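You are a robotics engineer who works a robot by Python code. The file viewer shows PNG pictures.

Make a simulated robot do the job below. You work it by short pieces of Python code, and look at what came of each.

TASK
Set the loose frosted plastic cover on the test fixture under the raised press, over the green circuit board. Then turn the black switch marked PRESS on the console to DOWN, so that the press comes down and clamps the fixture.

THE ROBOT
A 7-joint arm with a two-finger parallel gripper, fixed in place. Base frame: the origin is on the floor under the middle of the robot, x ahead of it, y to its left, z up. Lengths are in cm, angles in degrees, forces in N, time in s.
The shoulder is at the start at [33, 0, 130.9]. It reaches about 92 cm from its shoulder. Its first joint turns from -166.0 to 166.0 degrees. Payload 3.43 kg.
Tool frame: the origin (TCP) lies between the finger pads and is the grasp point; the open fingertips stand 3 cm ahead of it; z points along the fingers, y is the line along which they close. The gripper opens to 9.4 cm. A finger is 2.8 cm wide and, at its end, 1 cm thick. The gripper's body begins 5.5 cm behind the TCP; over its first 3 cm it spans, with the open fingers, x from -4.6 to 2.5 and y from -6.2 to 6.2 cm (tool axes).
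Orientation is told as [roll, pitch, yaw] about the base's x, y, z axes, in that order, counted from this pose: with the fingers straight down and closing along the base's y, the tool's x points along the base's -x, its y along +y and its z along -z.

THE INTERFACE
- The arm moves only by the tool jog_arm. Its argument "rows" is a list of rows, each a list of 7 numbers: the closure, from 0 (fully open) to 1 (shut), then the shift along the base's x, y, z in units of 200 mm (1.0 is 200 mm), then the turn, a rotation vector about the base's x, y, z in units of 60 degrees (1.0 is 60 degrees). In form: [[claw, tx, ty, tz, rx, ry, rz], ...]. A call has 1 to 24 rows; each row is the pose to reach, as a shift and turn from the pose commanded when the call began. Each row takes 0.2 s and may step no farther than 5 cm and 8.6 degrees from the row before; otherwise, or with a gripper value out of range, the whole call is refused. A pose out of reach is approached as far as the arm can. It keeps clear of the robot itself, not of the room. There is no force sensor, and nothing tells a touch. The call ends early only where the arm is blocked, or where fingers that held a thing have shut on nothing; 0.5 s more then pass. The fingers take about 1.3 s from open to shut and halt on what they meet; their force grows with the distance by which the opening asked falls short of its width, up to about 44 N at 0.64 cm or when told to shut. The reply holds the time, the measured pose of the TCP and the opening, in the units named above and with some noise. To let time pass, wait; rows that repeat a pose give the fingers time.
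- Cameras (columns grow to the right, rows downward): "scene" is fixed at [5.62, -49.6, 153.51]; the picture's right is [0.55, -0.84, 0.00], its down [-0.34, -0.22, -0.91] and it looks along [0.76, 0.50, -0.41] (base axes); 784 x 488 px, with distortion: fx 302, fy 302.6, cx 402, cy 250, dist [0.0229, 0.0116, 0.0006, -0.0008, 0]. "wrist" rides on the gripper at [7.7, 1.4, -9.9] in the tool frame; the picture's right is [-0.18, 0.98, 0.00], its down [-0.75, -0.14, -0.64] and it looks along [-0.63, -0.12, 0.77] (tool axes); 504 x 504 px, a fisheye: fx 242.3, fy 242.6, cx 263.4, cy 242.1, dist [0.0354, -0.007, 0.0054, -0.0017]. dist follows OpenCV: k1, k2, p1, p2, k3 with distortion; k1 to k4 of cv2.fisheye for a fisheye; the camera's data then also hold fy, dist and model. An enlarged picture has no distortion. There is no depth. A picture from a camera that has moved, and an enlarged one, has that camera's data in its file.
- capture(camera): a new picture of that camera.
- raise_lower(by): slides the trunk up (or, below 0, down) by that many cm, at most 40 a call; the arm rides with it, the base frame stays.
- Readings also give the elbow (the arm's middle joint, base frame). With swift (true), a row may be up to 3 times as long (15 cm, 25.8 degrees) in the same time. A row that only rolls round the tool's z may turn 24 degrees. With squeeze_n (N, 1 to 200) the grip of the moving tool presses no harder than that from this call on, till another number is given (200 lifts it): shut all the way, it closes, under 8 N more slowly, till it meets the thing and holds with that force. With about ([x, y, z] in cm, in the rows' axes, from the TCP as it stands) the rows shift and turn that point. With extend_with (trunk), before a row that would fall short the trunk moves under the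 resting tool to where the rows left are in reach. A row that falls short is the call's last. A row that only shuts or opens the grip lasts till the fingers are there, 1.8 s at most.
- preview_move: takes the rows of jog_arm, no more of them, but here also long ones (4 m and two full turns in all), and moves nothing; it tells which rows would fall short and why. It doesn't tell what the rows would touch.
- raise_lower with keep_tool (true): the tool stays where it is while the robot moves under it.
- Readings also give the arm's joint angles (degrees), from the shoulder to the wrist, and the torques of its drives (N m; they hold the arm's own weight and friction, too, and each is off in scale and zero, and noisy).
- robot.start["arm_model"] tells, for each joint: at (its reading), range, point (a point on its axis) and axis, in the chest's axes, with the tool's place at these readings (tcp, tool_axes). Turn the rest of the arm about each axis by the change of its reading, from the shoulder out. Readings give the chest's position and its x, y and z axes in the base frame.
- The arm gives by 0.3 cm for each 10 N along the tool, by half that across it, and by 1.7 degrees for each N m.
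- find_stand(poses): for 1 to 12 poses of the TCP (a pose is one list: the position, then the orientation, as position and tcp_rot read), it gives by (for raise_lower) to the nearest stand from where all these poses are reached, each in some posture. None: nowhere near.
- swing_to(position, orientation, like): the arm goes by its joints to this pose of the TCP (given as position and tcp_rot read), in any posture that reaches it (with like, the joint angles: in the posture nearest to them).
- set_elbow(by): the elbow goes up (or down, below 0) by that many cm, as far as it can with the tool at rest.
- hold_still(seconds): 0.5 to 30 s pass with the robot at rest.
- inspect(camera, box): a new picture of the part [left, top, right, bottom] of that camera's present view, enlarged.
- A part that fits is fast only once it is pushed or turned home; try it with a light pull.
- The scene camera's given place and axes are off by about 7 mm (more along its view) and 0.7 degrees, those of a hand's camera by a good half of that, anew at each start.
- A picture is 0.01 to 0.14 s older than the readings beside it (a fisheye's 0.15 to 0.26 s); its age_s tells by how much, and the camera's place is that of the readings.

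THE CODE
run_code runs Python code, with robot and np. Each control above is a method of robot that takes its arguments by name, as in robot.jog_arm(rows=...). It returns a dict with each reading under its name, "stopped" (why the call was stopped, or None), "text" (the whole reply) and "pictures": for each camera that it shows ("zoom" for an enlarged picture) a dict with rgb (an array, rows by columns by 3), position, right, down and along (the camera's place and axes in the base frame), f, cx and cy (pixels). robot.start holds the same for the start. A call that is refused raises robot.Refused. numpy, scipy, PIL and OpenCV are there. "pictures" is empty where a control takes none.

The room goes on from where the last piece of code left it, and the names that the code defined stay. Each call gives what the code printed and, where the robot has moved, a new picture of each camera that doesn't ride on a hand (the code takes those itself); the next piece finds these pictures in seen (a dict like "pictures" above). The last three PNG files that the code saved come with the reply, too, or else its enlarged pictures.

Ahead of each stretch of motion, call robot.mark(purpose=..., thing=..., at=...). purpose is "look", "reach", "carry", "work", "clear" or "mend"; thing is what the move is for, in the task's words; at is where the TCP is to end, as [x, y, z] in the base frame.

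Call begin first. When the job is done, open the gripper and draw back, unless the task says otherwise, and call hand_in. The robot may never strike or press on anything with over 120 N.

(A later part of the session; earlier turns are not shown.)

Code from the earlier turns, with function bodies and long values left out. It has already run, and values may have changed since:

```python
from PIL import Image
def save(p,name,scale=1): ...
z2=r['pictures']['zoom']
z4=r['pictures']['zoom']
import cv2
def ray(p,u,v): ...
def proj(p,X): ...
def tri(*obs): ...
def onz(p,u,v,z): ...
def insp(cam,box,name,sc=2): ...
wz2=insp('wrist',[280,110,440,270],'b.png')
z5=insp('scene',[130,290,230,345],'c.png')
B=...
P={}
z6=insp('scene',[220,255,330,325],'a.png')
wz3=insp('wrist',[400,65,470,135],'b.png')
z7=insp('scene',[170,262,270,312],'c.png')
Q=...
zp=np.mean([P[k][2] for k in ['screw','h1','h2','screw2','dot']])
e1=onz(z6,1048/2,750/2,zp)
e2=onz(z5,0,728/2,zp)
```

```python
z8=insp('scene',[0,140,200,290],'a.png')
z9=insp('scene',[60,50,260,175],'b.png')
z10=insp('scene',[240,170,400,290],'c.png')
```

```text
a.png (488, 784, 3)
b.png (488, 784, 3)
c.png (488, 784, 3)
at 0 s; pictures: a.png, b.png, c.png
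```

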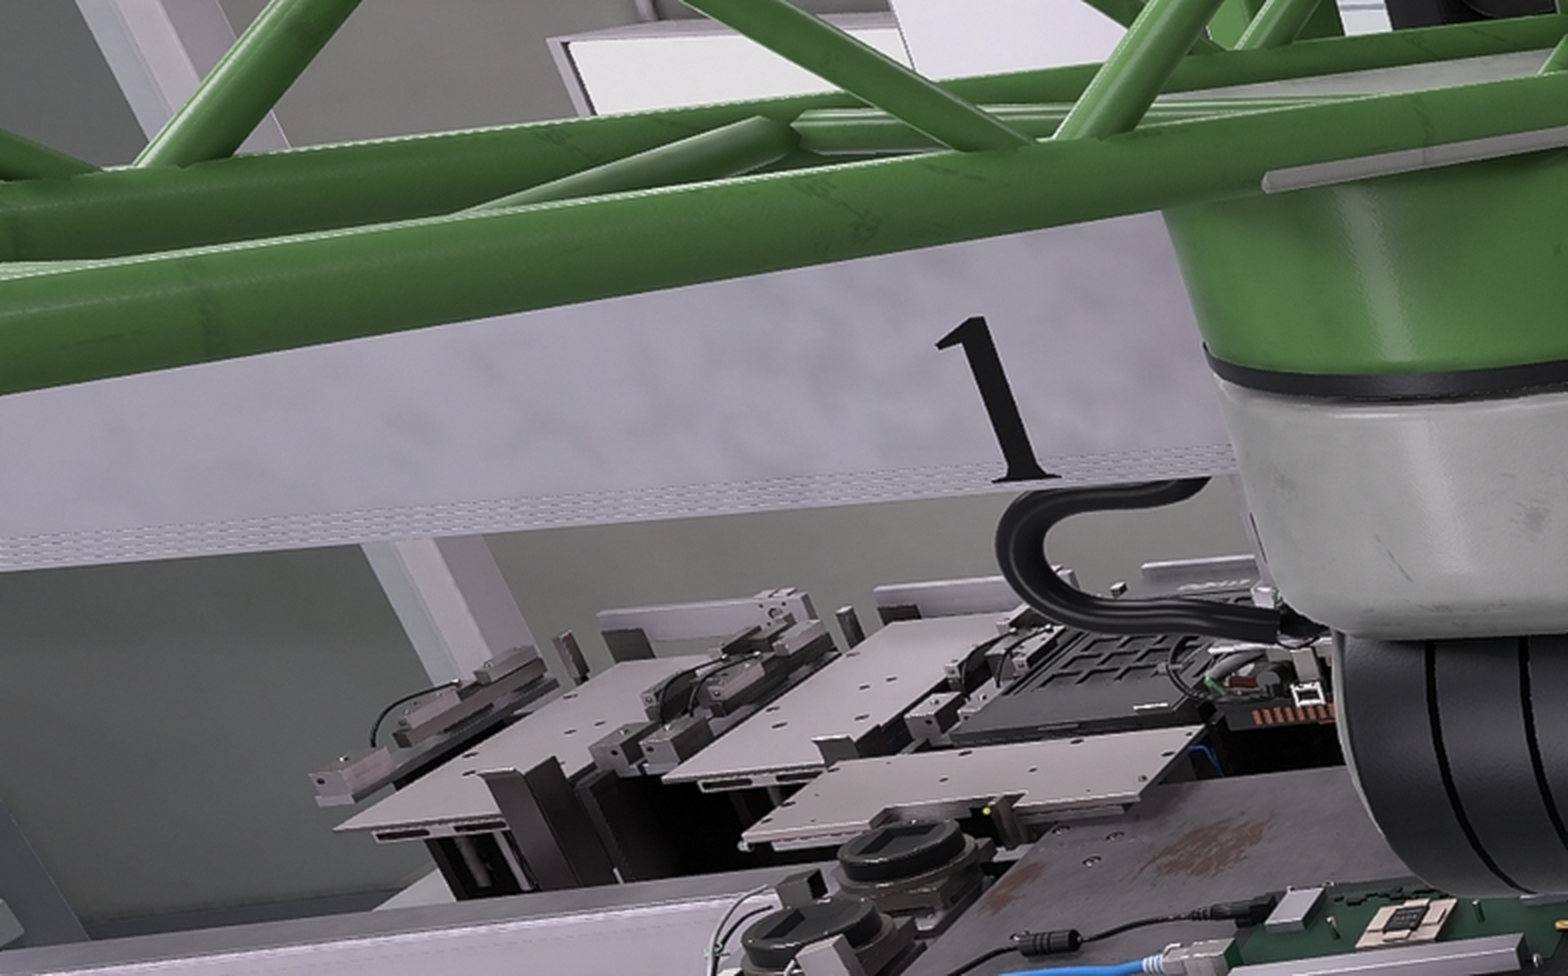

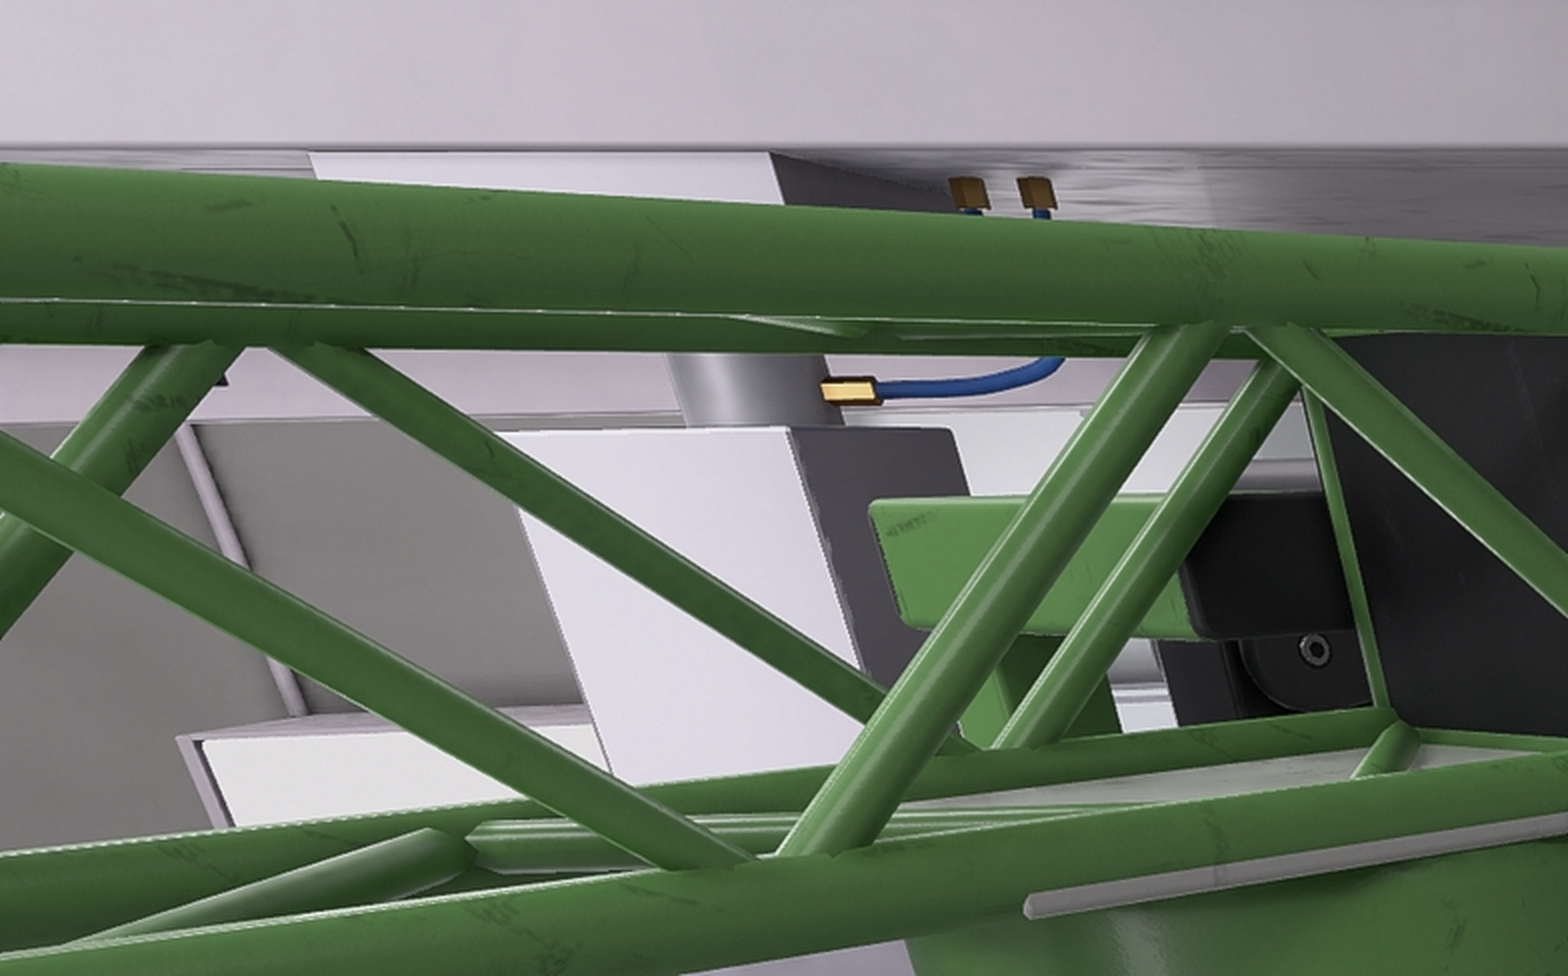

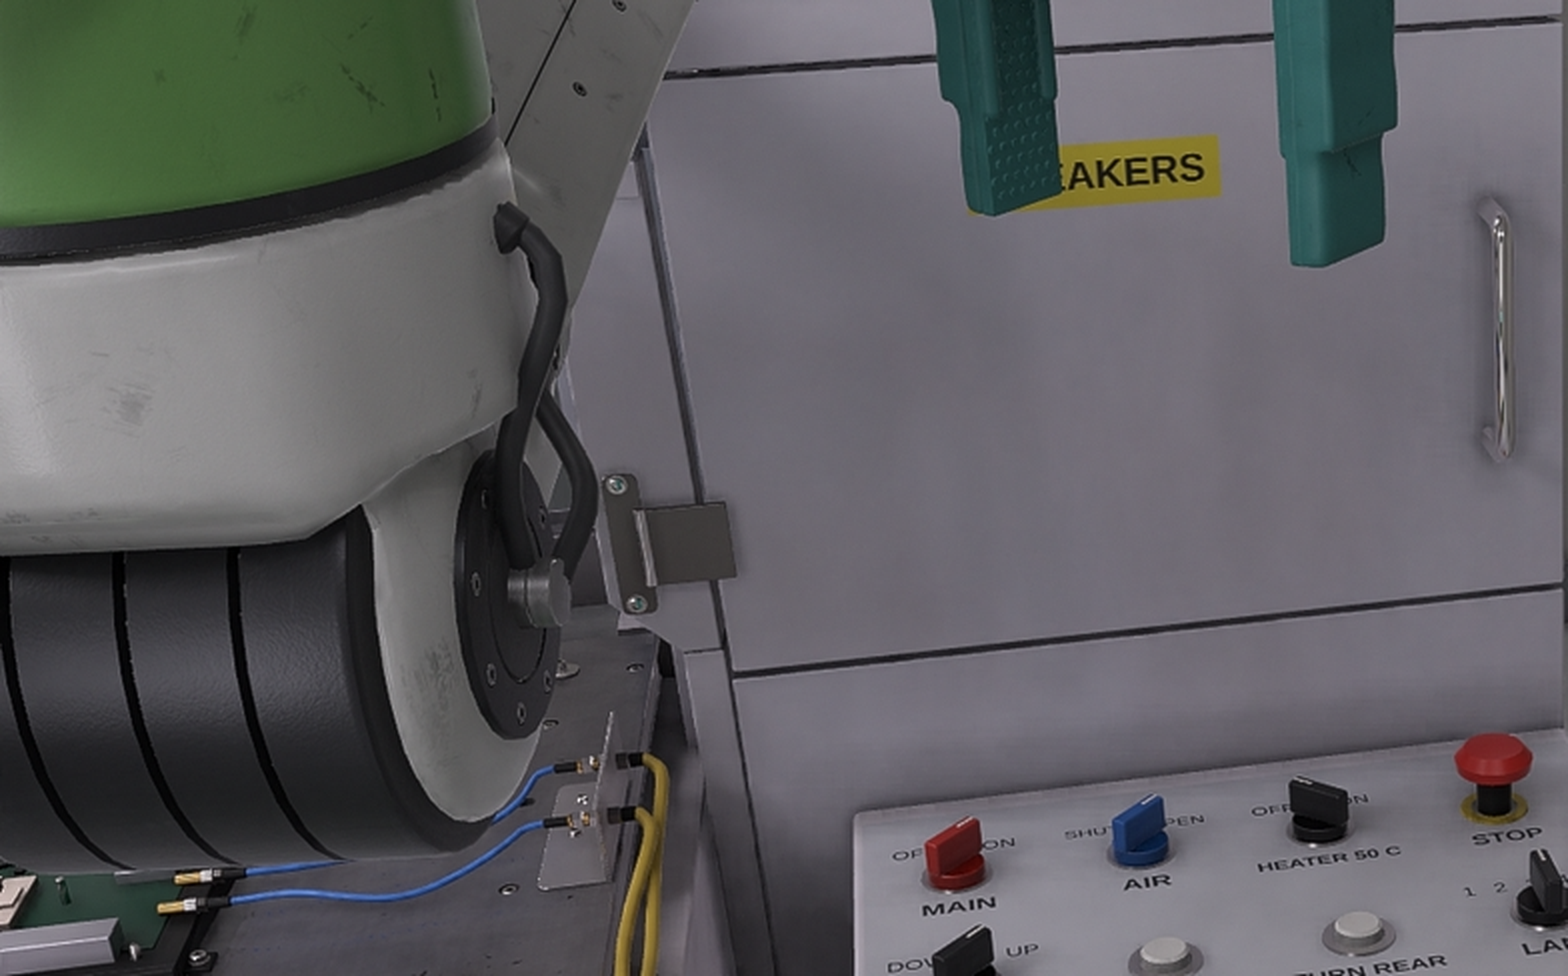

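```python
ang=np.radians(-43.3); U=np.array([np.cos(ang),np.sin(ang),0]); V=np.array([-np.sin(ang),np.cos(ang),0]); Z=np.array([0,0,1.])
Fc=np.array([49.45,56.44,97.4])
def overlay(p,pts,name,sc=2,lines=[]):
    im=cv2.resize(p['rgb'],None,fx=sc,fy=sc,interpolation=cv2.INTER_CUBIC).copy()
    for X,l in pts:
        q=proj(p,X)*sc; q=tuple(int(round(a)) for a in q); cv2.circle(im,q,3,(255,0,0),-1); cv2.putText(im,str(l),(q[0]+5,q[1]),0,0.45,(255,255,0),1)
    for A,B_ in lines:
        qs=np.array([proj(p,np.array(A)+(np.array(B_)-A)*t)*sc for t in np.linspace(0,1,12)]).round().astype(np.int32); cv2.polylines(im,[qs],False,(255,0,0),1,cv2.LINE_AA)
    Image.fromarray(im).save(name)
overlay(z4,[(Fc+Z*(h-97.4),h) for h in range(100,175,5)],'a.png')
def m(X): d=np.array(X)-Fc; return np.array([d@U,d@V,X[2]]).round(2)
for k in P: print(k,m(P[k]))
print('shoulder',m([33.2,0,130.8]),'tcp',m([53.7,-10,138.6]),'elbow',m([62.8,18.1,144.5]))
def onv(p,u,v,vv):
    o,d=ray(p,u,v); t=(vv-(o-Fc)@V)/(d@V); return m(o+d*t)
for vv in [-8,-6,-4]: print(vv,onv(z9,790/2,428/2,vv),onv(z9,495/2,432/2,vv),onv(z9,950/2,428/2,-vv))
for vv in [-15,-10,-5,0,5]: print('roof',vv,onv(z4,1490/2,172/2,vv),onv(z4,1490/2,90/2,vv))
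print('tower',onv(z4,1440/2,195/2,5.5),onv(z4,1438/2,830/2,5.5))
for vv in [0,5,10,15]: print('panel',vv,onv(z8,1025/2,483/2,vv))
```

```text
TEST [ 41.73 -21.67  95.93]
CLEAR [ 50.4  -22.16  96.41]
LOWER [ 59.06 -22.47  96.62]
RAISE [ 67.65 -22.8   96.82]
RESET [ 46.17 -17.42  96.49]
PRESSmark [ 42.63 -11.25  98.24]
MAINmark [42.87 -1.79 98.79]
cFL [ 37.05 -27.47  95.35]
cBL [37.85  5.5  96.08]
screw [ 25.89 -18.26  97.44]
h1 [ 25.92 -15.62  97.63]
h2 [ 22.05 -18.51  97.33]
screw2 [22.42 -1.53 97.64]
corner [ 26.55 -21.33  97.45]
dot [11.41 -8.72 96.85]
hscrew [ 22.02 -15.65  98.12]
shoulder [ 26.88 -52.22 130.8 ] tcp [ 48.66 -45.44 138.6 ] elbow [ 36.01 -18.75 144.5 ]
-8 [  2.22  -8.   155.16] [ -6.29  -8.   155.  ] [  1.52   8.   155.45]
-6 [  1.44  -6.   155.19] [ -7.24  -6.   155.03] [  2.2    6.   155.41]
-4 [  0.66  -4.   155.22] [ -8.19  -4.   155.06] [  2.89   4.   155.38]
roof -15 [ 71.24 -15.   164.4 ] [ 71.02 -15.   169.84]
roof -10 [ 72.88 -10.   164.99] [ 72.65 -10.   170.72]
roof -5 [ 74.53  -5.   165.58] [ 74.29  -5.   171.61]
roof 0 [ 76.18   0.   166.17] [ 75.93   0.   172.49]
roof 5 [ 77.83   5.   166.76] [ 77.56   5.   173.38]
tower [ 73.04   5.5  164.78] [74.15  5.5  97.18]
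panel 0 [-10.98  -0.   124.7 ]
panel 5 [-13.4    5.   123.36]
panel 10 [-15.81  10.   122.01]
panel 15 [-18.23  15.   120.67]
at 0 s; pictures: a.png
```

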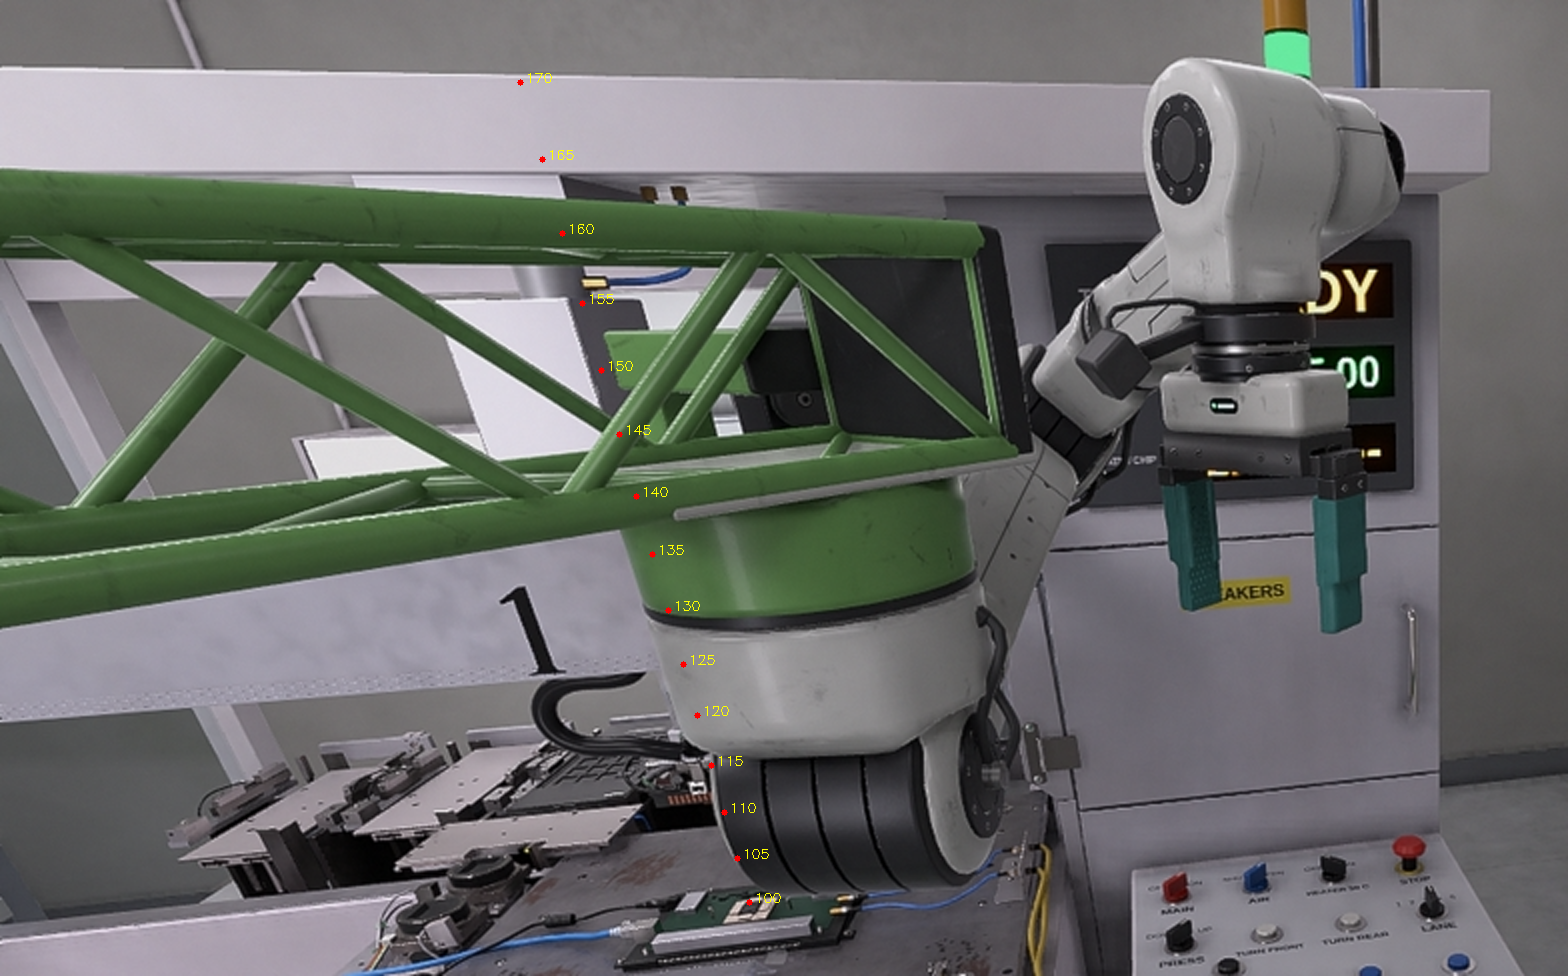

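```python
from scipy.spatial.transform import Rotation as Rot, Slerp
R0=np.diag([-1.,1,-1])
def Rof(rpy): return Rot.from_euler('xyz',rpy,degrees=True)
cmd={'p':np.array([53.76,-10.0,138.64]),'R':Rof([0,0,0]),'g':0.0}
def mkrows(poses):
    rows=[]
    for p,R,g in poses:
        rv=(R*cmd['R'].inv()).as_rotvec(degrees=True)/60
        rows.append([float(g),*map(float,(np.array(p)-cmd['p'])/20),*map(float,rv)])
    return rows
def chk(poses):
    pp,RR=cmd['p'],cmd['R'];out=[]
    for p,R,g in poses:
        out.append((round(float(np.linalg.norm(p-pp)),2),round(float(np.degrees((R*RR.inv()).magnitude())),1)));pp,RR=p,R
    return out
def show(r):
    print({k:r[k] for k in ['stopped','time_s','position','tcp_rot','width','joint angles','joint torques','elbow','chest position'] if k in r})
def go(poses,**kw):
    r=robot.jog_arm(rows=mkrows(poses),**kw)
    if r['stopped'] is None: cmd['p'],cmd['R'],cmd['g']=np.array(poses[-1][0],float),poses[-1][1],poses[-1][2]
    else: print(r['text'])
    show(r); return r
def W(u,v,z): X=Fc+u*U+v*V; X[2]=z; return X
S=np.array([33.2,0,0])
def pol(az,rad,z): return S+np.array([rad*np.cos(np.radians(az)),rad*np.sin(np.radians(az)),z])
pre=W(-5,-22.5,114); print(pre, np.degrees(np.arctan2(pre[1],pre[0]-33.2)),np.hypot(pre[1],pre[0]-33.2))
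az0=np.degrees(np.arctan2(-10,53.76-33.2)); r0=np.hypot(10,53.76-33.2)
az1=np.degrees(np.arctan2(pre[1],pre[0]-33.2)); r1=np.hypot(pre[1],pre[0]-33.2)
def arc(t): return (pol(az0+(az1-az0)*t,r0+(r1-r0)*(1-(1-t)**1.5),138.64+(114-138.64)*t**1.4),Rof([0,0,136.7*t]),0.0)
path=[arc(t) for t in np.linspace(0,1,23)[1:]]
print(chk(path))
r=robot.preview_move(rows=mkrows(path)); print(r['text'])
print(robot.find_stand(poses=[[*W(-5,-22.5,101),0,0,136.7],[*W(0,-5.5,102),0,0,136.7],[72,18.5,99,0,0,0],[72,18.5,99,0,0,92]])['text'])
```

```text
[ 30.38022327  43.49420472 114.        ] 93.70935679214601 43.585513474054515
[(2.66, 6.2), (2.78, 6.2), (2.9, 6.2), (3.02, 6.2), (3.13, 6.2), (3.24, 6.2), (3.34, 6.2), (3.44, 6.2), (3.54, 6.2), (3.64, 6.2), (3.73, 6.2), (3.82, 6.2), (3.9, 6.2), (3.98, 6.2), (4.06, 6.2), (4.13, 6.2), (4.19, 6.2), (4.25, 6.2), (4.31, 6.2), (4.35, 6.2), (4.39, 6.2), (4.41, 6.2)]
would fall short: row 2, 3, 4, 5, 6, 7, 8, 9, 10, 11, 12, 13, 14, 15, 16, 17, 18, 19, 20, 21, 22 (row 2: the arm would meet the robot's body; short by 1.0 cm and 2.0 degrees; another posture of the arm reaches the last pose; with extend_with the robot looks for a place from which the rows are in reach)
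by: 0.0
at 0 s; pictures: scene
```

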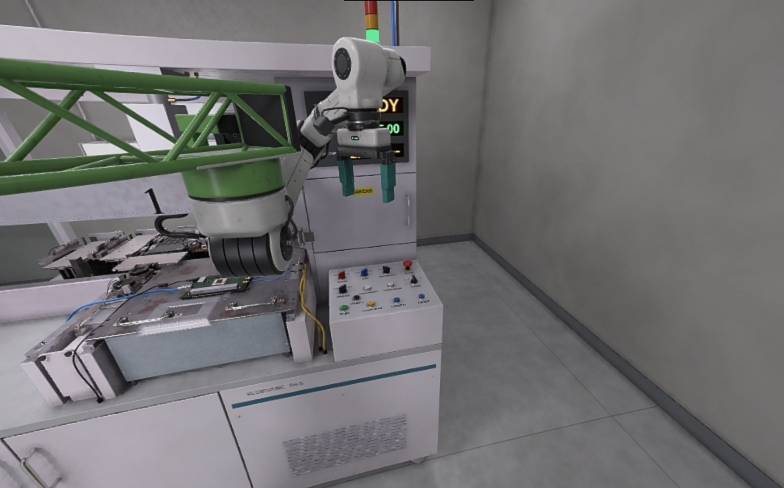

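```python
am=robot.start['arm_model']
def fk(q,chest=np.array([33.2,0.01,130.77])):
    T=np.eye(4);pts=[]
    for i in range(7):
        a=np.array(am['axis'][i]);a/=np.linalg.norm(a);p=np.array(am['point'][i])
        pts.append((T@np.r_[p,1])[:3]+chest)
        R=Rot.from_rotvec(a*np.radians(q[i]-am['at'][i])).as_matrix();M=np.eye(4);M[:3,:3]=R;M[:3,3]=p-R@p;T=T@M
    return (T@np.r_[am['tcp'],1])[:3]+chest,T[:3,:3]@np.array(am['tool_axes']).T,np.array(pts)
def bez(ps,t):
    ps=[np.array(p,float) for p in ps]
    while len(ps)>1: ps=[a*(1-t)+b*t for a,b in zip(ps[:-1],ps[1:])]
    return ps[0]
def bezpath(ps,n,ease=None):
    ts=np.linspace(0,1,400);X=np.array([bez(ps,t) for t in ts]);s=np.r_[0,np.cumsum(np.linalg.norm(np.diff(X,axis=0),axis=1))]
    f=np.linspace(0,1,n+1)[1:]
    if ease: f=ease(f)
    return [bez(ps,np.interp(a*s[-1],s,ts)) for a in f],f
for c1,c2 in [([68,2,134],[58,34,126]),([64,5,134],[55,32,126])]:
    X,f=bezpath([cmd['p'],c1,c2,pre],20)
    path=[(x,Rof([0,0,136.7*t]),0.) for x,t in zip(X,f)]
    print(chk(path)[:2]); print([m(x).round(0).tolist() for x in X])
    r=robot.preview_move(rows=mkrows(path)); print(r['text'], [k for k in r])
```

```text
[(3.64, 6.8), (3.64, 6.8)]
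[[49.0, -42.0, 138.0], [48.0, -38.0, 137.0], [47.0, -35.0, 136.0], [45.0, -32.0, 134.0], [43.0, -30.0, 133.0], [40.0, -27.0, 132.0], [37.0, -25.0, 131.0], [34.0, -23.0, 130.0], [31.0, -22.0, 129.0], [28.0, -21.0, 127.0], [25.0, -20.0, 126.0], [22.0, -19.0, 125.0], [18.0, -19.0, 124.0], [15.0, -18.0, 122.0], [11.0, -18.0, 121.0], [8.0, -19.0, 120.0], [5.0, -19.0, 118.0], [1.0, -20.0, 117.0], [-2.0, -21.0, 115.0], [-5.0, -22.0, 114.0]]
would fall short: row 2, 3, 4, 5, 6, 7, 8, 9, 10, 11, 12, 13, 14, 15, 16, 17, 18, 19, 20 (row 2: the arm would meet the robot's body; short by 3.3 cm and 6.0 degrees; another posture of the arm reaches the last pose; with extend_with the robot looks for a place from which the rows are in reach) ['stopped', 'text', 'would fall short', 'pictures']
[(3.5, 6.8), (3.5, 6.8)]
[[48.0, -42.0, 138.0], [47.0, -39.0, 137.0], [45.0, -36.0, 136.0], [43.0, -33.0, 135.0], [41.0, -31.0, 134.0], [38.0, -29.0, 132.0], [36.0, -27.0, 131.0], [33.0, -25.0, 130.0], [30.0, -24.0, 129.0], [27.0, -23.0, 128.0], [24.0, -22.0, 126.0], [20.0, -21.0, 125.0], [17.0, -20.0, 124.0], [14.0, -20.0, 122.0], [11.0, -20.0, 121.0], [8.0, -20.0, 120.0], [4.0, -20.0, 118.0], [1.0, -21.0, 117.0], [-2.0, -22.0, 115.0], [-5.0, -22.0, 114.0]]
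would fall short: row 2, 3, 4, 5, 6, 7, 8, 9, 10, 11, 12, 13, 14, 15, 16, 17, 18, 19, 20 (row 2: the arm would meet the robot's body; short by 3.4 cm and 7.0 degrees; another posture of the arm reaches the last pose; with extend_with the robot looks for a place from which the rows are in reach) ['stopped', 'text', 'would fall short', 'pictures']
at 0 s; pictures: scene
```

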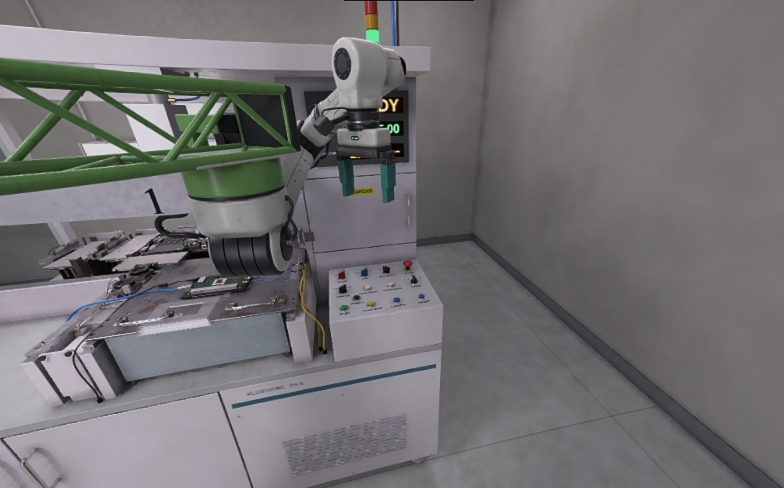

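```python
def pv(path):
    r=robot.preview_move(rows=mkrows(path)); return r['text']
for d,y in [([15,0,0],0),([0,15,0],0),([0,0,-15],0),([0,0,0],40),([0,0,0],-40),([10,0,-15],0),([10,10,-15],0),([10,10,-15],30),([5,15,-15],0)]:
    path=[(cmd['p']+np.array(d)*t,Rof([0,0,y*t]),0.) for t in np.linspace(0,1,7)[1:]]
    print(d,y,pv(path))
```

```text
[15, 0, 0] 0 every row is in reach
[0, 15, 0] 0 would fall short: row 2, 3, 4, 5, 6 (row 2: the arm would meet the robot's body; short by 1.5 cm and 0.0 degrees; another posture of the arm reaches the last pose; with extend_with the robot looks for a place from which the rows are in reach)
[0, 0, -15] 0 every row is in reach
[0, 0, 0] 40 every row is in reach
[0, 0, 0] -40 every row is in reach
[10, 0, -15] 0 every row is in reach
[10, 10, -15] 0 would fall short: row 2, 3, 4, 5, 6 (row 2: the arm would meet the robot's body; short by 0.4 cm and 0.0 degrees; another posture of the arm reaches the last pose; with extend_with the robot looks for a place from which the rows are in reach)
[10, 10, -15] 30 would fall short: row 2, 3, 4, 5, 6 (row 2: the arm would meet the robot's body; short by 0.8 cm and 1.0 degrees; another posture of the arm reaches the last pose; with extend_with the robot looks for a place from which the rows are in reach)
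[5, 15, -15] 0 would fall short: row 2, 3, 4, 5, 6 (row 2: the arm would meet the robot's body; short by 2.4 cm and 0.0 degrees; another posture of the arm reaches the last pose; with extend_with the robot looks for a place from which the rows are in reach)
at 0 s; pictures: scene
```

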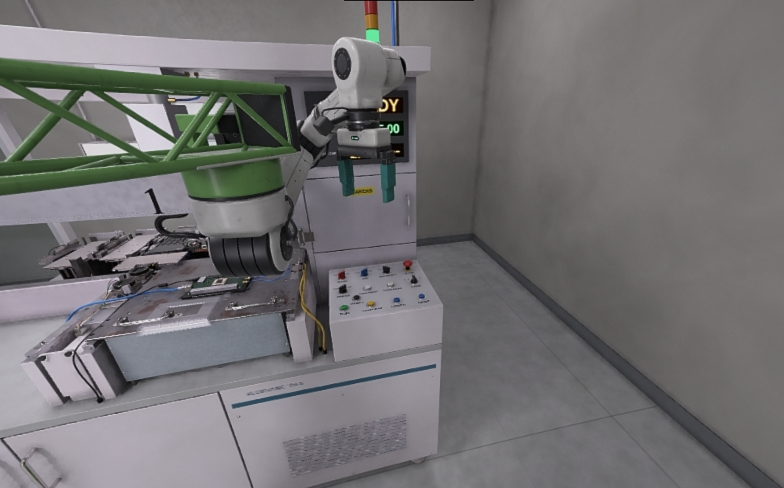

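```python
for c1,c2 in [([72,-12,122],[68,30,116]),([75,-14,128],[70,30,120]),([66,-12,112],[62,30,112]),([80,-15,118],[72,30,114]),([70,-15,110],[72,25,110])]:
    X,f=bezpath([cmd['p'],c1,c2,pre],22)
    path=[(x,Rof([0,0,136.7*t]),0.) for x,t in zip(X,f)]
    print(c1,c2,chk(path)[:1]); print([m(x).round(0).tolist() for x in X[::2]])
    print(pv(path))
```

```text
[72, -12, 122] [68, 30, 116] [(3.7, 6.2)]
[[51.0, -44.0, 136.0], [52.0, -39.0, 131.0], [51.0, -33.0, 127.0], [47.0, -28.0, 123.0], [41.0, -24.0, 121.0], [34.0, -21.0, 119.0], [27.0, -19.0, 117.0], [20.0, -18.0, 116.0], [13.0, -18.0, 115.0], [6.0, -19.0, 115.0], [-2.0, -21.0, 114.0]]
would fall short: row 3, 4, 5, 6, 7, 8, 9, 10, 11, 12, 13, 14, 15, 16, 17, 18, 19, 20, 21, 22 (row 3: the arm would meet the robot's body; short by 3.7 cm and 6.0 degrees; another posture of the arm reaches the last pose; with extend_with the robot looks for a place from which the rows are in reach)
[75, -14, 128] [70, 30, 120] [(3.76, 6.2)]
[[51.0, -43.0, 137.0], [54.0, -38.0, 133.0], [52.0, -31.0, 129.0], [47.0, -26.0, 126.0], [41.0, -22.0, 124.0], [35.0, -19.0, 122.0], [28.0, -18.0, 120.0], [20.0, -17.0, 118.0], [13.0, -17.0, 117.0], [6.0, -19.0, 116.0], [-2.0, -21.0, 115.0]]
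would fall short: row 3, 4, 5, 6, 7, 8, 9, 10, 11, 12, 13, 14, 15, 16, 17, 18, 19, 20, 21, 22 (row 3: the arm would meet the robot's body; short by 2.6 cm and 4.0 degrees; another posture of the arm reaches the last pose; with extend_with the robot looks for a place from which the rows are in reach)
[66, -12, 112] [62, 30, 112] [(3.64, 6.2)]
[[50.0, -44.0, 135.0], [51.0, -41.0, 129.0], [49.0, -37.0, 123.0], [45.0, -33.0, 119.0], [40.0, -28.0, 116.0], [34.0, -25.0, 115.0], [27.0, -22.0, 114.0], [20.0, -20.0, 113.0], [13.0, -20.0, 113.0], [6.0, -20.0, 113.0], [-2.0, -21.0, 114.0]]
every row is in reach
[80, -15, 118] [72, 30, 114] [(4.07, 6.2)]
[[51.0, -44.0, 136.0], [55.0, -39.0, 131.0], [55.0, -32.0, 126.0], [52.0, -26.0, 122.0], [46.0, -22.0, 119.0], [38.0, -19.0, 117.0], [31.0, -17.0, 116.0], [23.0, -16.0, 115.0], [14.0, -17.0, 114.0], [6.0, -18.0, 114.0], [-1.0, -21.0, 114.0]]
would fall short: row 5, 6, 7, 8, 9, 10, 11, 12, 13, 14, 15, 16, 17, 18, 19, 20, 21, 22 (row 5: the arm would meet the robot's body; short by 2.9 cm and 4.0 degrees; another posture of the arm reaches the last pose; with extend_with the robot looks for a place from which the rows are in reach)
[70, -15, 110] [72, 25, 110] [(3.97, 6.2)]
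[[50.0, -44.0, 135.0], [53.0, -41.0, 128.0], [53.0, -36.0, 122.0], [50.0, -31.0, 117.0], [44.0, -26.0, 114.0], [38.0, -22.0, 113.0], [30.0, -20.0, 112.0], [22.0, -19.0, 112.0], [14.0, -18.0, 112.0], [6.0, -19.0, 113.0], [-1.0, -21.0, 114.0]]
every row is in reach
at 0 s; pictures: scene
```

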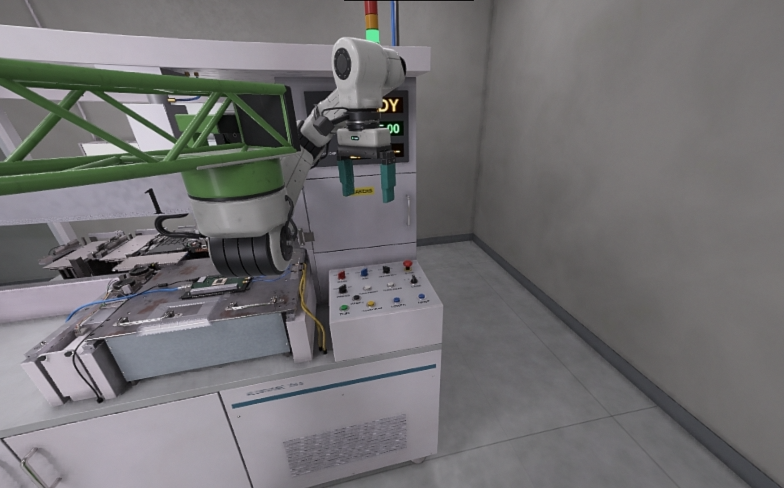

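```python
z11=insp('scene',[160,80,360,205],'a.png')
```

```text
a.png (488, 784, 3)
at 0 s; pictures: a.png
```

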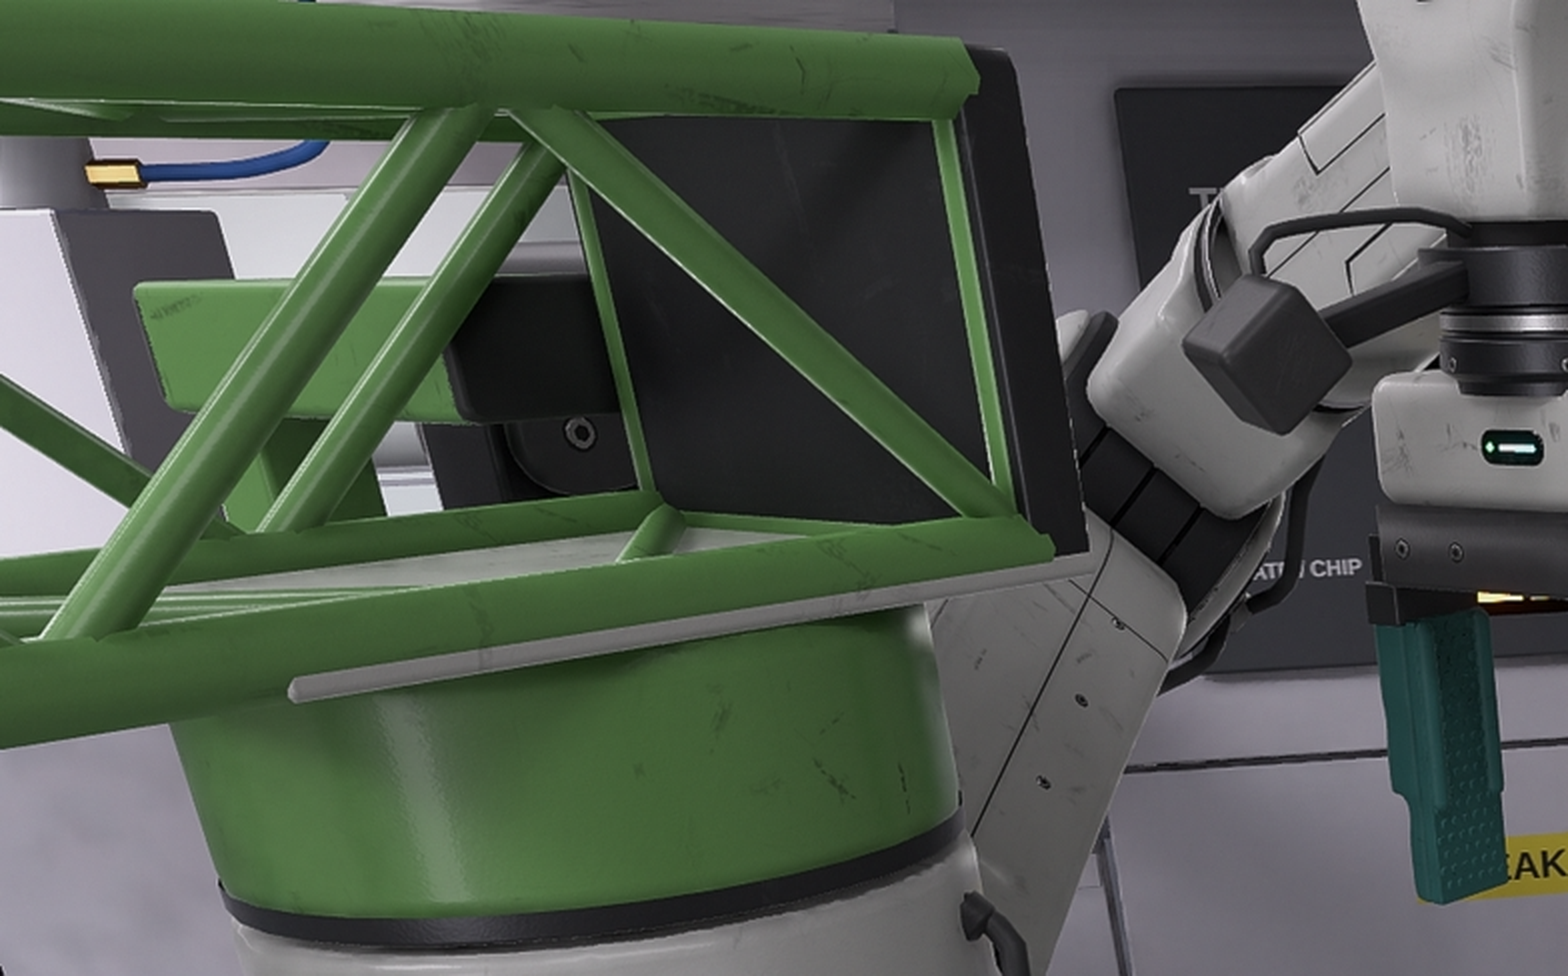

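```python
X,f=bezpath([cmd['p'],[66,-12,112],[62,30,112],pre],22)
path=[(x,Rof([0,0,136.7*t]),0.) for x,t in zip(X,f)]
robot.mark(purpose='reach',thing='frosted plastic cover',at=[float(a) for a in pre])
r=go(path[:12])
w1=robot.capture(camera='wrist')['pictures']['wrist']; save(w1,'w.png',2)
```

```text
time_s: 1.5
position: [58.2, -7.26, 126.78]
tcp_rot: [0.0, 0.5, 22.0]
width: 9.39
joint angles: [-41.3, 89.9, 59.0, 130.2, -111.6, -113.1, -115.4]
joint torques: [1.43, 18.19, -8.31, -4.65, -1.3, -0.18, 0.24]
elbow: [63.01, 22.08, 132.98]
joints allow a turn about the tool's z of: [280.0, 0.0]
trunk travel left (down, up): [-50.4, 10.6]
chest position: [33.09, 0.04, 131.12]
chest axes: [[1.0, 0.0002, -0.0003], [-0.0002, 1.0, -0.0004], [0.0003, 0.0004, 1.0]]
stopped in row 6: the arm was blocked (arm near the robot's body); the commanded pose is now the measured one
{'stopped': "stopped in row 6: the arm was blocked (arm near the robot's body); the commanded pose is now the measured one", 'time_s': 1.5, 'position': [58.2, -7.26, 126.78], 'tcp_rot': [0.0, 0.5, 22.0], 'width': 9.39, 'joint angles': [-41.3, 89.9, 59.0, 130.2, -111.6, -113.1, -115.4], 'joint torques': [1.43, 18.19, -8.31, -4.65, -1.3, -0.18, 0.24], 'elbow': [63.01, 22.08, 132.98], 'chest position': [33.09, 0.04, 131.12]}
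at 2 s; pictures: scene, w.png
```

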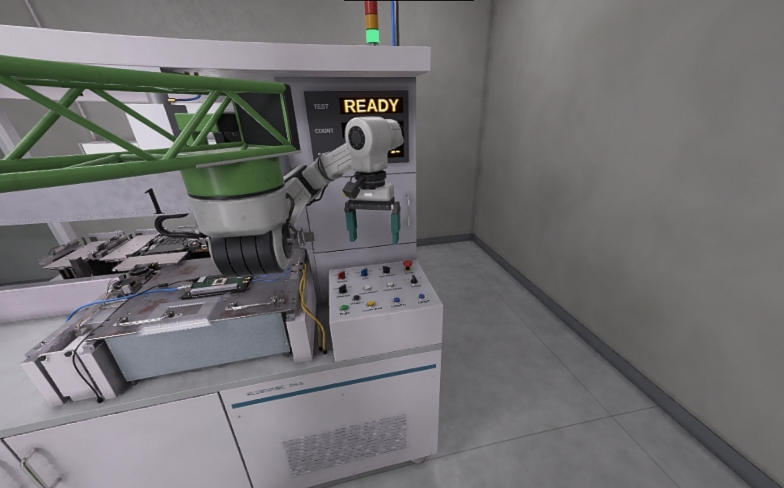

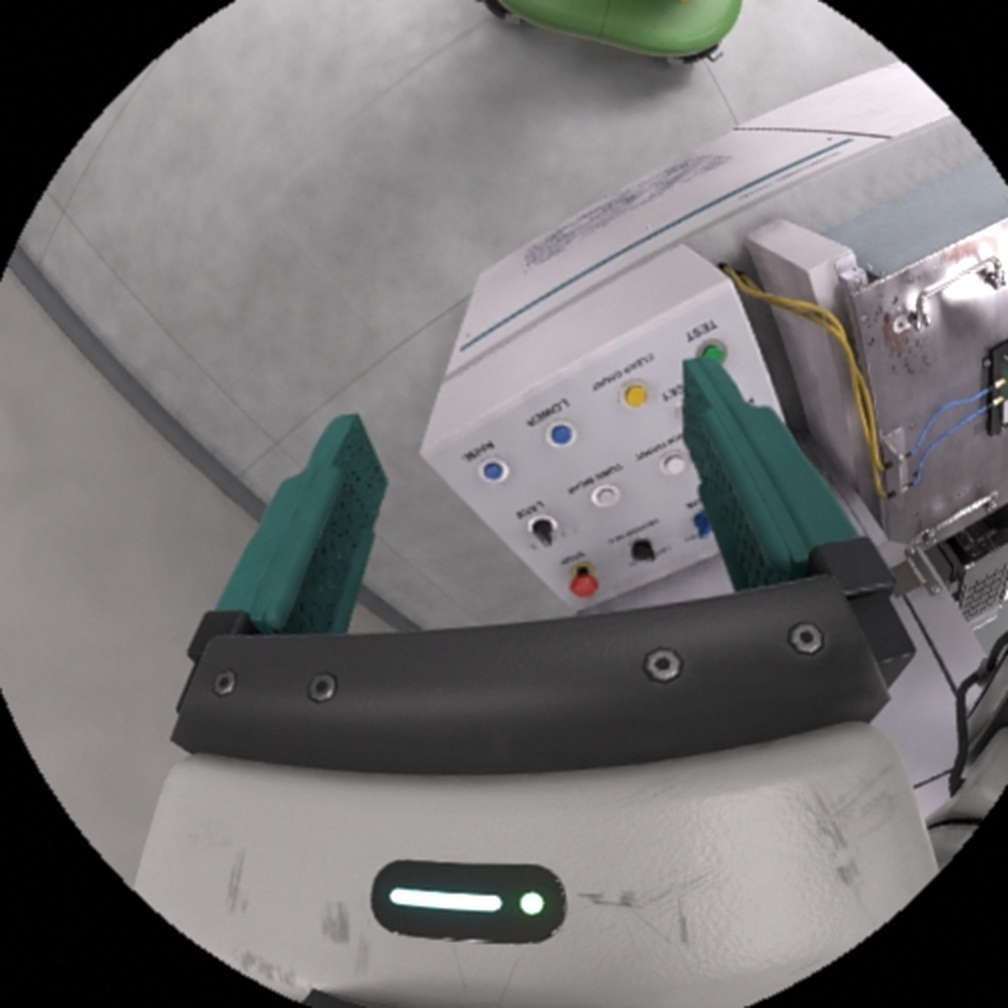

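```python
def sync(r): cmd['p']=np.array(r['position'],float); cmd['R']=Rof(r['tcp_rot'])
sync(r)
for d,y in [([15,0,0],0),([0,15,0],0),([0,0,-12],0),([0,0,0],40),([0,0,0],-40),([10,0,-12],0),([10,10,-12],0),([10,10,-12],30),([5,15,-12],0),([5,15,-12],30),([10,15,0],0),([10,15,0],30)]:
    path=[(cmd['p']+np.array(d)*t,Rof([0,0,22+y*t]),0.) for t in np.linspace(0,1,11)[1:]]
    print(d,y,pv(path)[:170])
```

```text
[15, 0, 0] 0 every row is in reach
[0, 15, 0] 0 would fall short: row 2, 3, 4, 5, 6, 7, 8, 9, 10 (row 2: the arm would meet the robot's body; short by 1.7 cm and 0.0 degrees; another posture of the arm reaches the last
[0, 0, -12] 0 every row is in reach
[0, 0, 0] 40 every row is in reach
[0, 0, 0] -40 every row is in reach
[10, 0, -12] 0 every row is in reach
[10, 10, -12] 0 every row is in reach
[10, 10, -12] 30 every row is in reach
[5, 15, -12] 0 would fall short: row 2, 3, 4, 5, 6, 7, 8, 9, 10 (row 2: the arm would meet the robot's body; short by 1.5 cm and 0.0 degrees; another posture of the arm reaches the last
[5, 15, -12] 30 would fall short: row 2, 3, 4, 5, 6, 7, 8, 9, 10 (row 2: the arm would meet the robot's body; short by 1.5 cm and 2.0 degrees; another posture of the arm reaches the last
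[10, 15, 0] 0 would fall short: row 1, 2, 3, 4, 5, 6, 7, 8, 9, 10 (row 1: the arm would meet the robot's body; short by 0.9 cm and 0.0 degrees; another posture of the arm reaches the l
[10, 15, 0] 30 would fall short: row 1, 2, 3, 4, 5, 6, 7, 8, 9, 10 (row 1: the arm would meet the robot's body; short by 0.3 cm and 1.0 degrees; another posture of the arm reaches the l
at 2 s; pictures: scene
```

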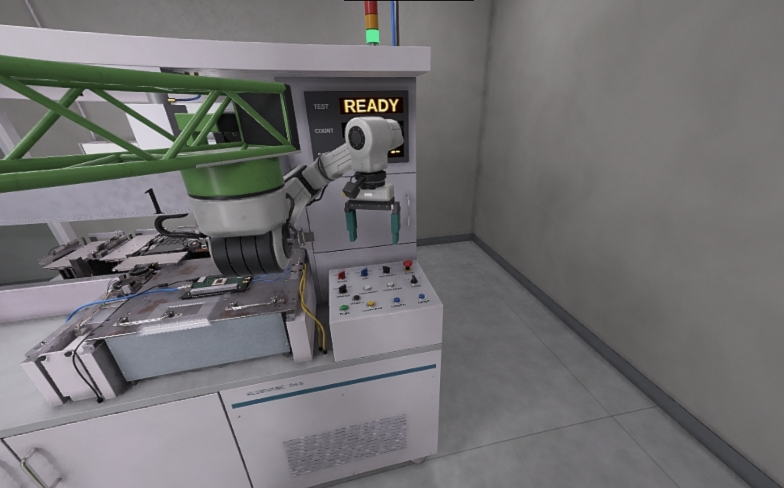

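```python
pre=W(-5,-22.5,112)
def mk(ctrl,n,y0,y1,g0=0,g1=0):
    X,f=bezpath([cmd['p']]+ctrl,n); return [(x,Rof([0,0,y0+(y1-y0)*t]),g0+(g1-g0)*t) for x,t in zip(X,f)]
for ctrl in [[[64,-8,108],[70,12,111],[56,34,112],pre],[[66,-9,106],[74,12,112],[56,36,112],pre],[[66,-9,112],[74,12,118],[56,36,118],pre],[[66,-9,112],[74,12,122],[56,36,122],pre+[0,0,8]]]:
    path=mk(ctrl,19,22,136.7)
    print([m(x[0]).round(0).tolist() for x in path[::2]],chk(path)[1])
    ex=[(W(-5,-22.5,100),Rof([0,0,136.7]),0),(W(-9,-25,100),Rof([0,0,136.7]),0),(W(0,-5.5,106),Rof([0,0,136.7]),0),(W(0,-3,101),Rof([0,0,136.7]),0),(W(42,-12,106),Rof([0,0,2]),0)]
    print(pv(path+ex))
```

```text
[[51.0, -39.0, 123.0], [51.0, -35.0, 117.0], [47.0, -29.0, 113.0], [41.0, -24.0, 112.0], [34.0, -21.0, 111.0], [26.0, -19.0, 112.0], [18.0, -18.0, 112.0], [10.0, -18.0, 112.0], [2.0, -20.0, 112.0], [-5.0, -22.0, 112.0]] (3.95, 6.0)
every row is in reach
[[51.0, -39.0, 123.0], [52.0, -35.0, 116.0], [49.0, -28.0, 113.0], [42.0, -23.0, 112.0], [35.0, -19.0, 111.0], [27.0, -17.0, 112.0], [19.0, -17.0, 112.0], [11.0, -17.0, 112.0], [3.0, -19.0, 112.0], [-5.0, -22.0, 112.0]] (4.12, 6.0)
every row is in reach
[[51.0, -39.0, 123.0], [51.0, -33.0, 119.0], [47.0, -27.0, 117.0], [41.0, -22.0, 117.0], [33.0, -19.0, 117.0], [26.0, -17.0, 116.0], [18.0, -17.0, 116.0], [10.0, -18.0, 115.0], [2.0, -19.0, 114.0], [-5.0, -22.0, 112.0]] (3.94, 6.0)
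every row is in reach
[[51.0, -39.0, 123.0], [51.0, -33.0, 119.0], [47.0, -26.0, 119.0], [40.0, -22.0, 120.0], [33.0, -19.0, 120.0], [25.0, -17.0, 121.0], [18.0, -17.0, 121.0], [10.0, -18.0, 121.0], [2.0, -19.0, 121.0], [-5.0, -22.0, 120.0]] (3.88, 6.0)
every row is in reach
at 2 s; pictures: scene
```

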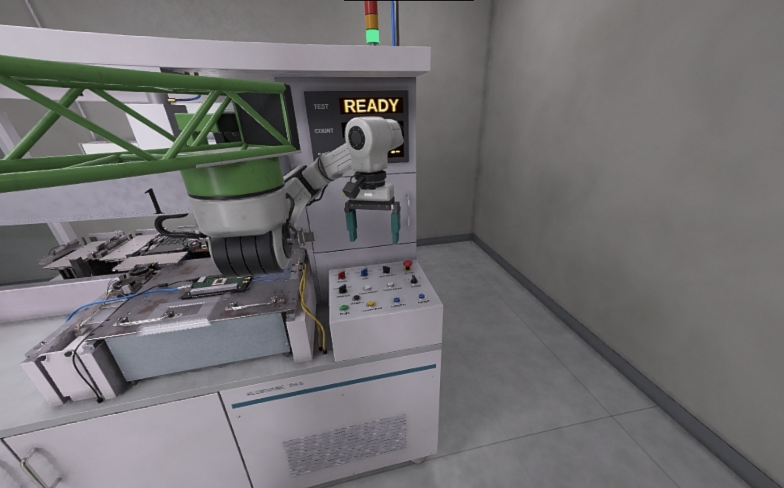

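```python
path=mk([[66,-9,106],[74,12,112],[56,36,112],pre],19,22,136.7)
robot.mark(purpose='reach',thing='frosted plastic cover',at=[float(a) for a in pre])
r=go(path[:9])
w2=robot.capture(camera='wrist')['pictures']['wrist']; save(w2,'w.png',2)
```

```text
time_s: 2.3
position: [58.9, -7.54, 125.47]
tcp_rot: [-0.1, 0.2, 24.0]
width: 9.39
joint angles: [-41.8, 89.0, 60.7, 130.3, -109.4, -112.5, -116.2]
joint torques: [1.16, 18.11, -8.19, -4.37, -1.27, -0.23, 0.2]
elbow: [62.97, 22.28, 132.4]
joints allow a turn about the tool's z of: [290.0, 0.0]
trunk travel left (down, up): [-50.6, 10.4]
chest position: [33.11, -0.01, 131.13]
chest axes: [[1.0, 0.0001, -0.0005], [-0.0001, 1.0, -0.0002], [0.0005, 0.0002, 1.0]]
stopped in row 2: the arm was blocked (arm near the robot's body); the commanded pose is now the measured one
{'stopped': "stopped in row 2: the arm was blocked (arm near the robot's body); the commanded pose is now the measured one", 'time_s': 2.3, 'position': [58.9, -7.54, 125.47], 'tcp_rot': [-0.1, 0.2, 24.0], 'width': 9.39, 'joint angles': [-41.8, 89.0, 60.7, 130.3, -109.4, -112.5, -116.2], 'joint torques': [1.16, 18.11, -8.19, -4.37, -1.27, -0.23, 0.2], 'elbow': [62.97, 22.28, 132.4], 'chest position': [33.11, -0.01, 131.13]}
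at 2 s; pictures: scene, w.png
```

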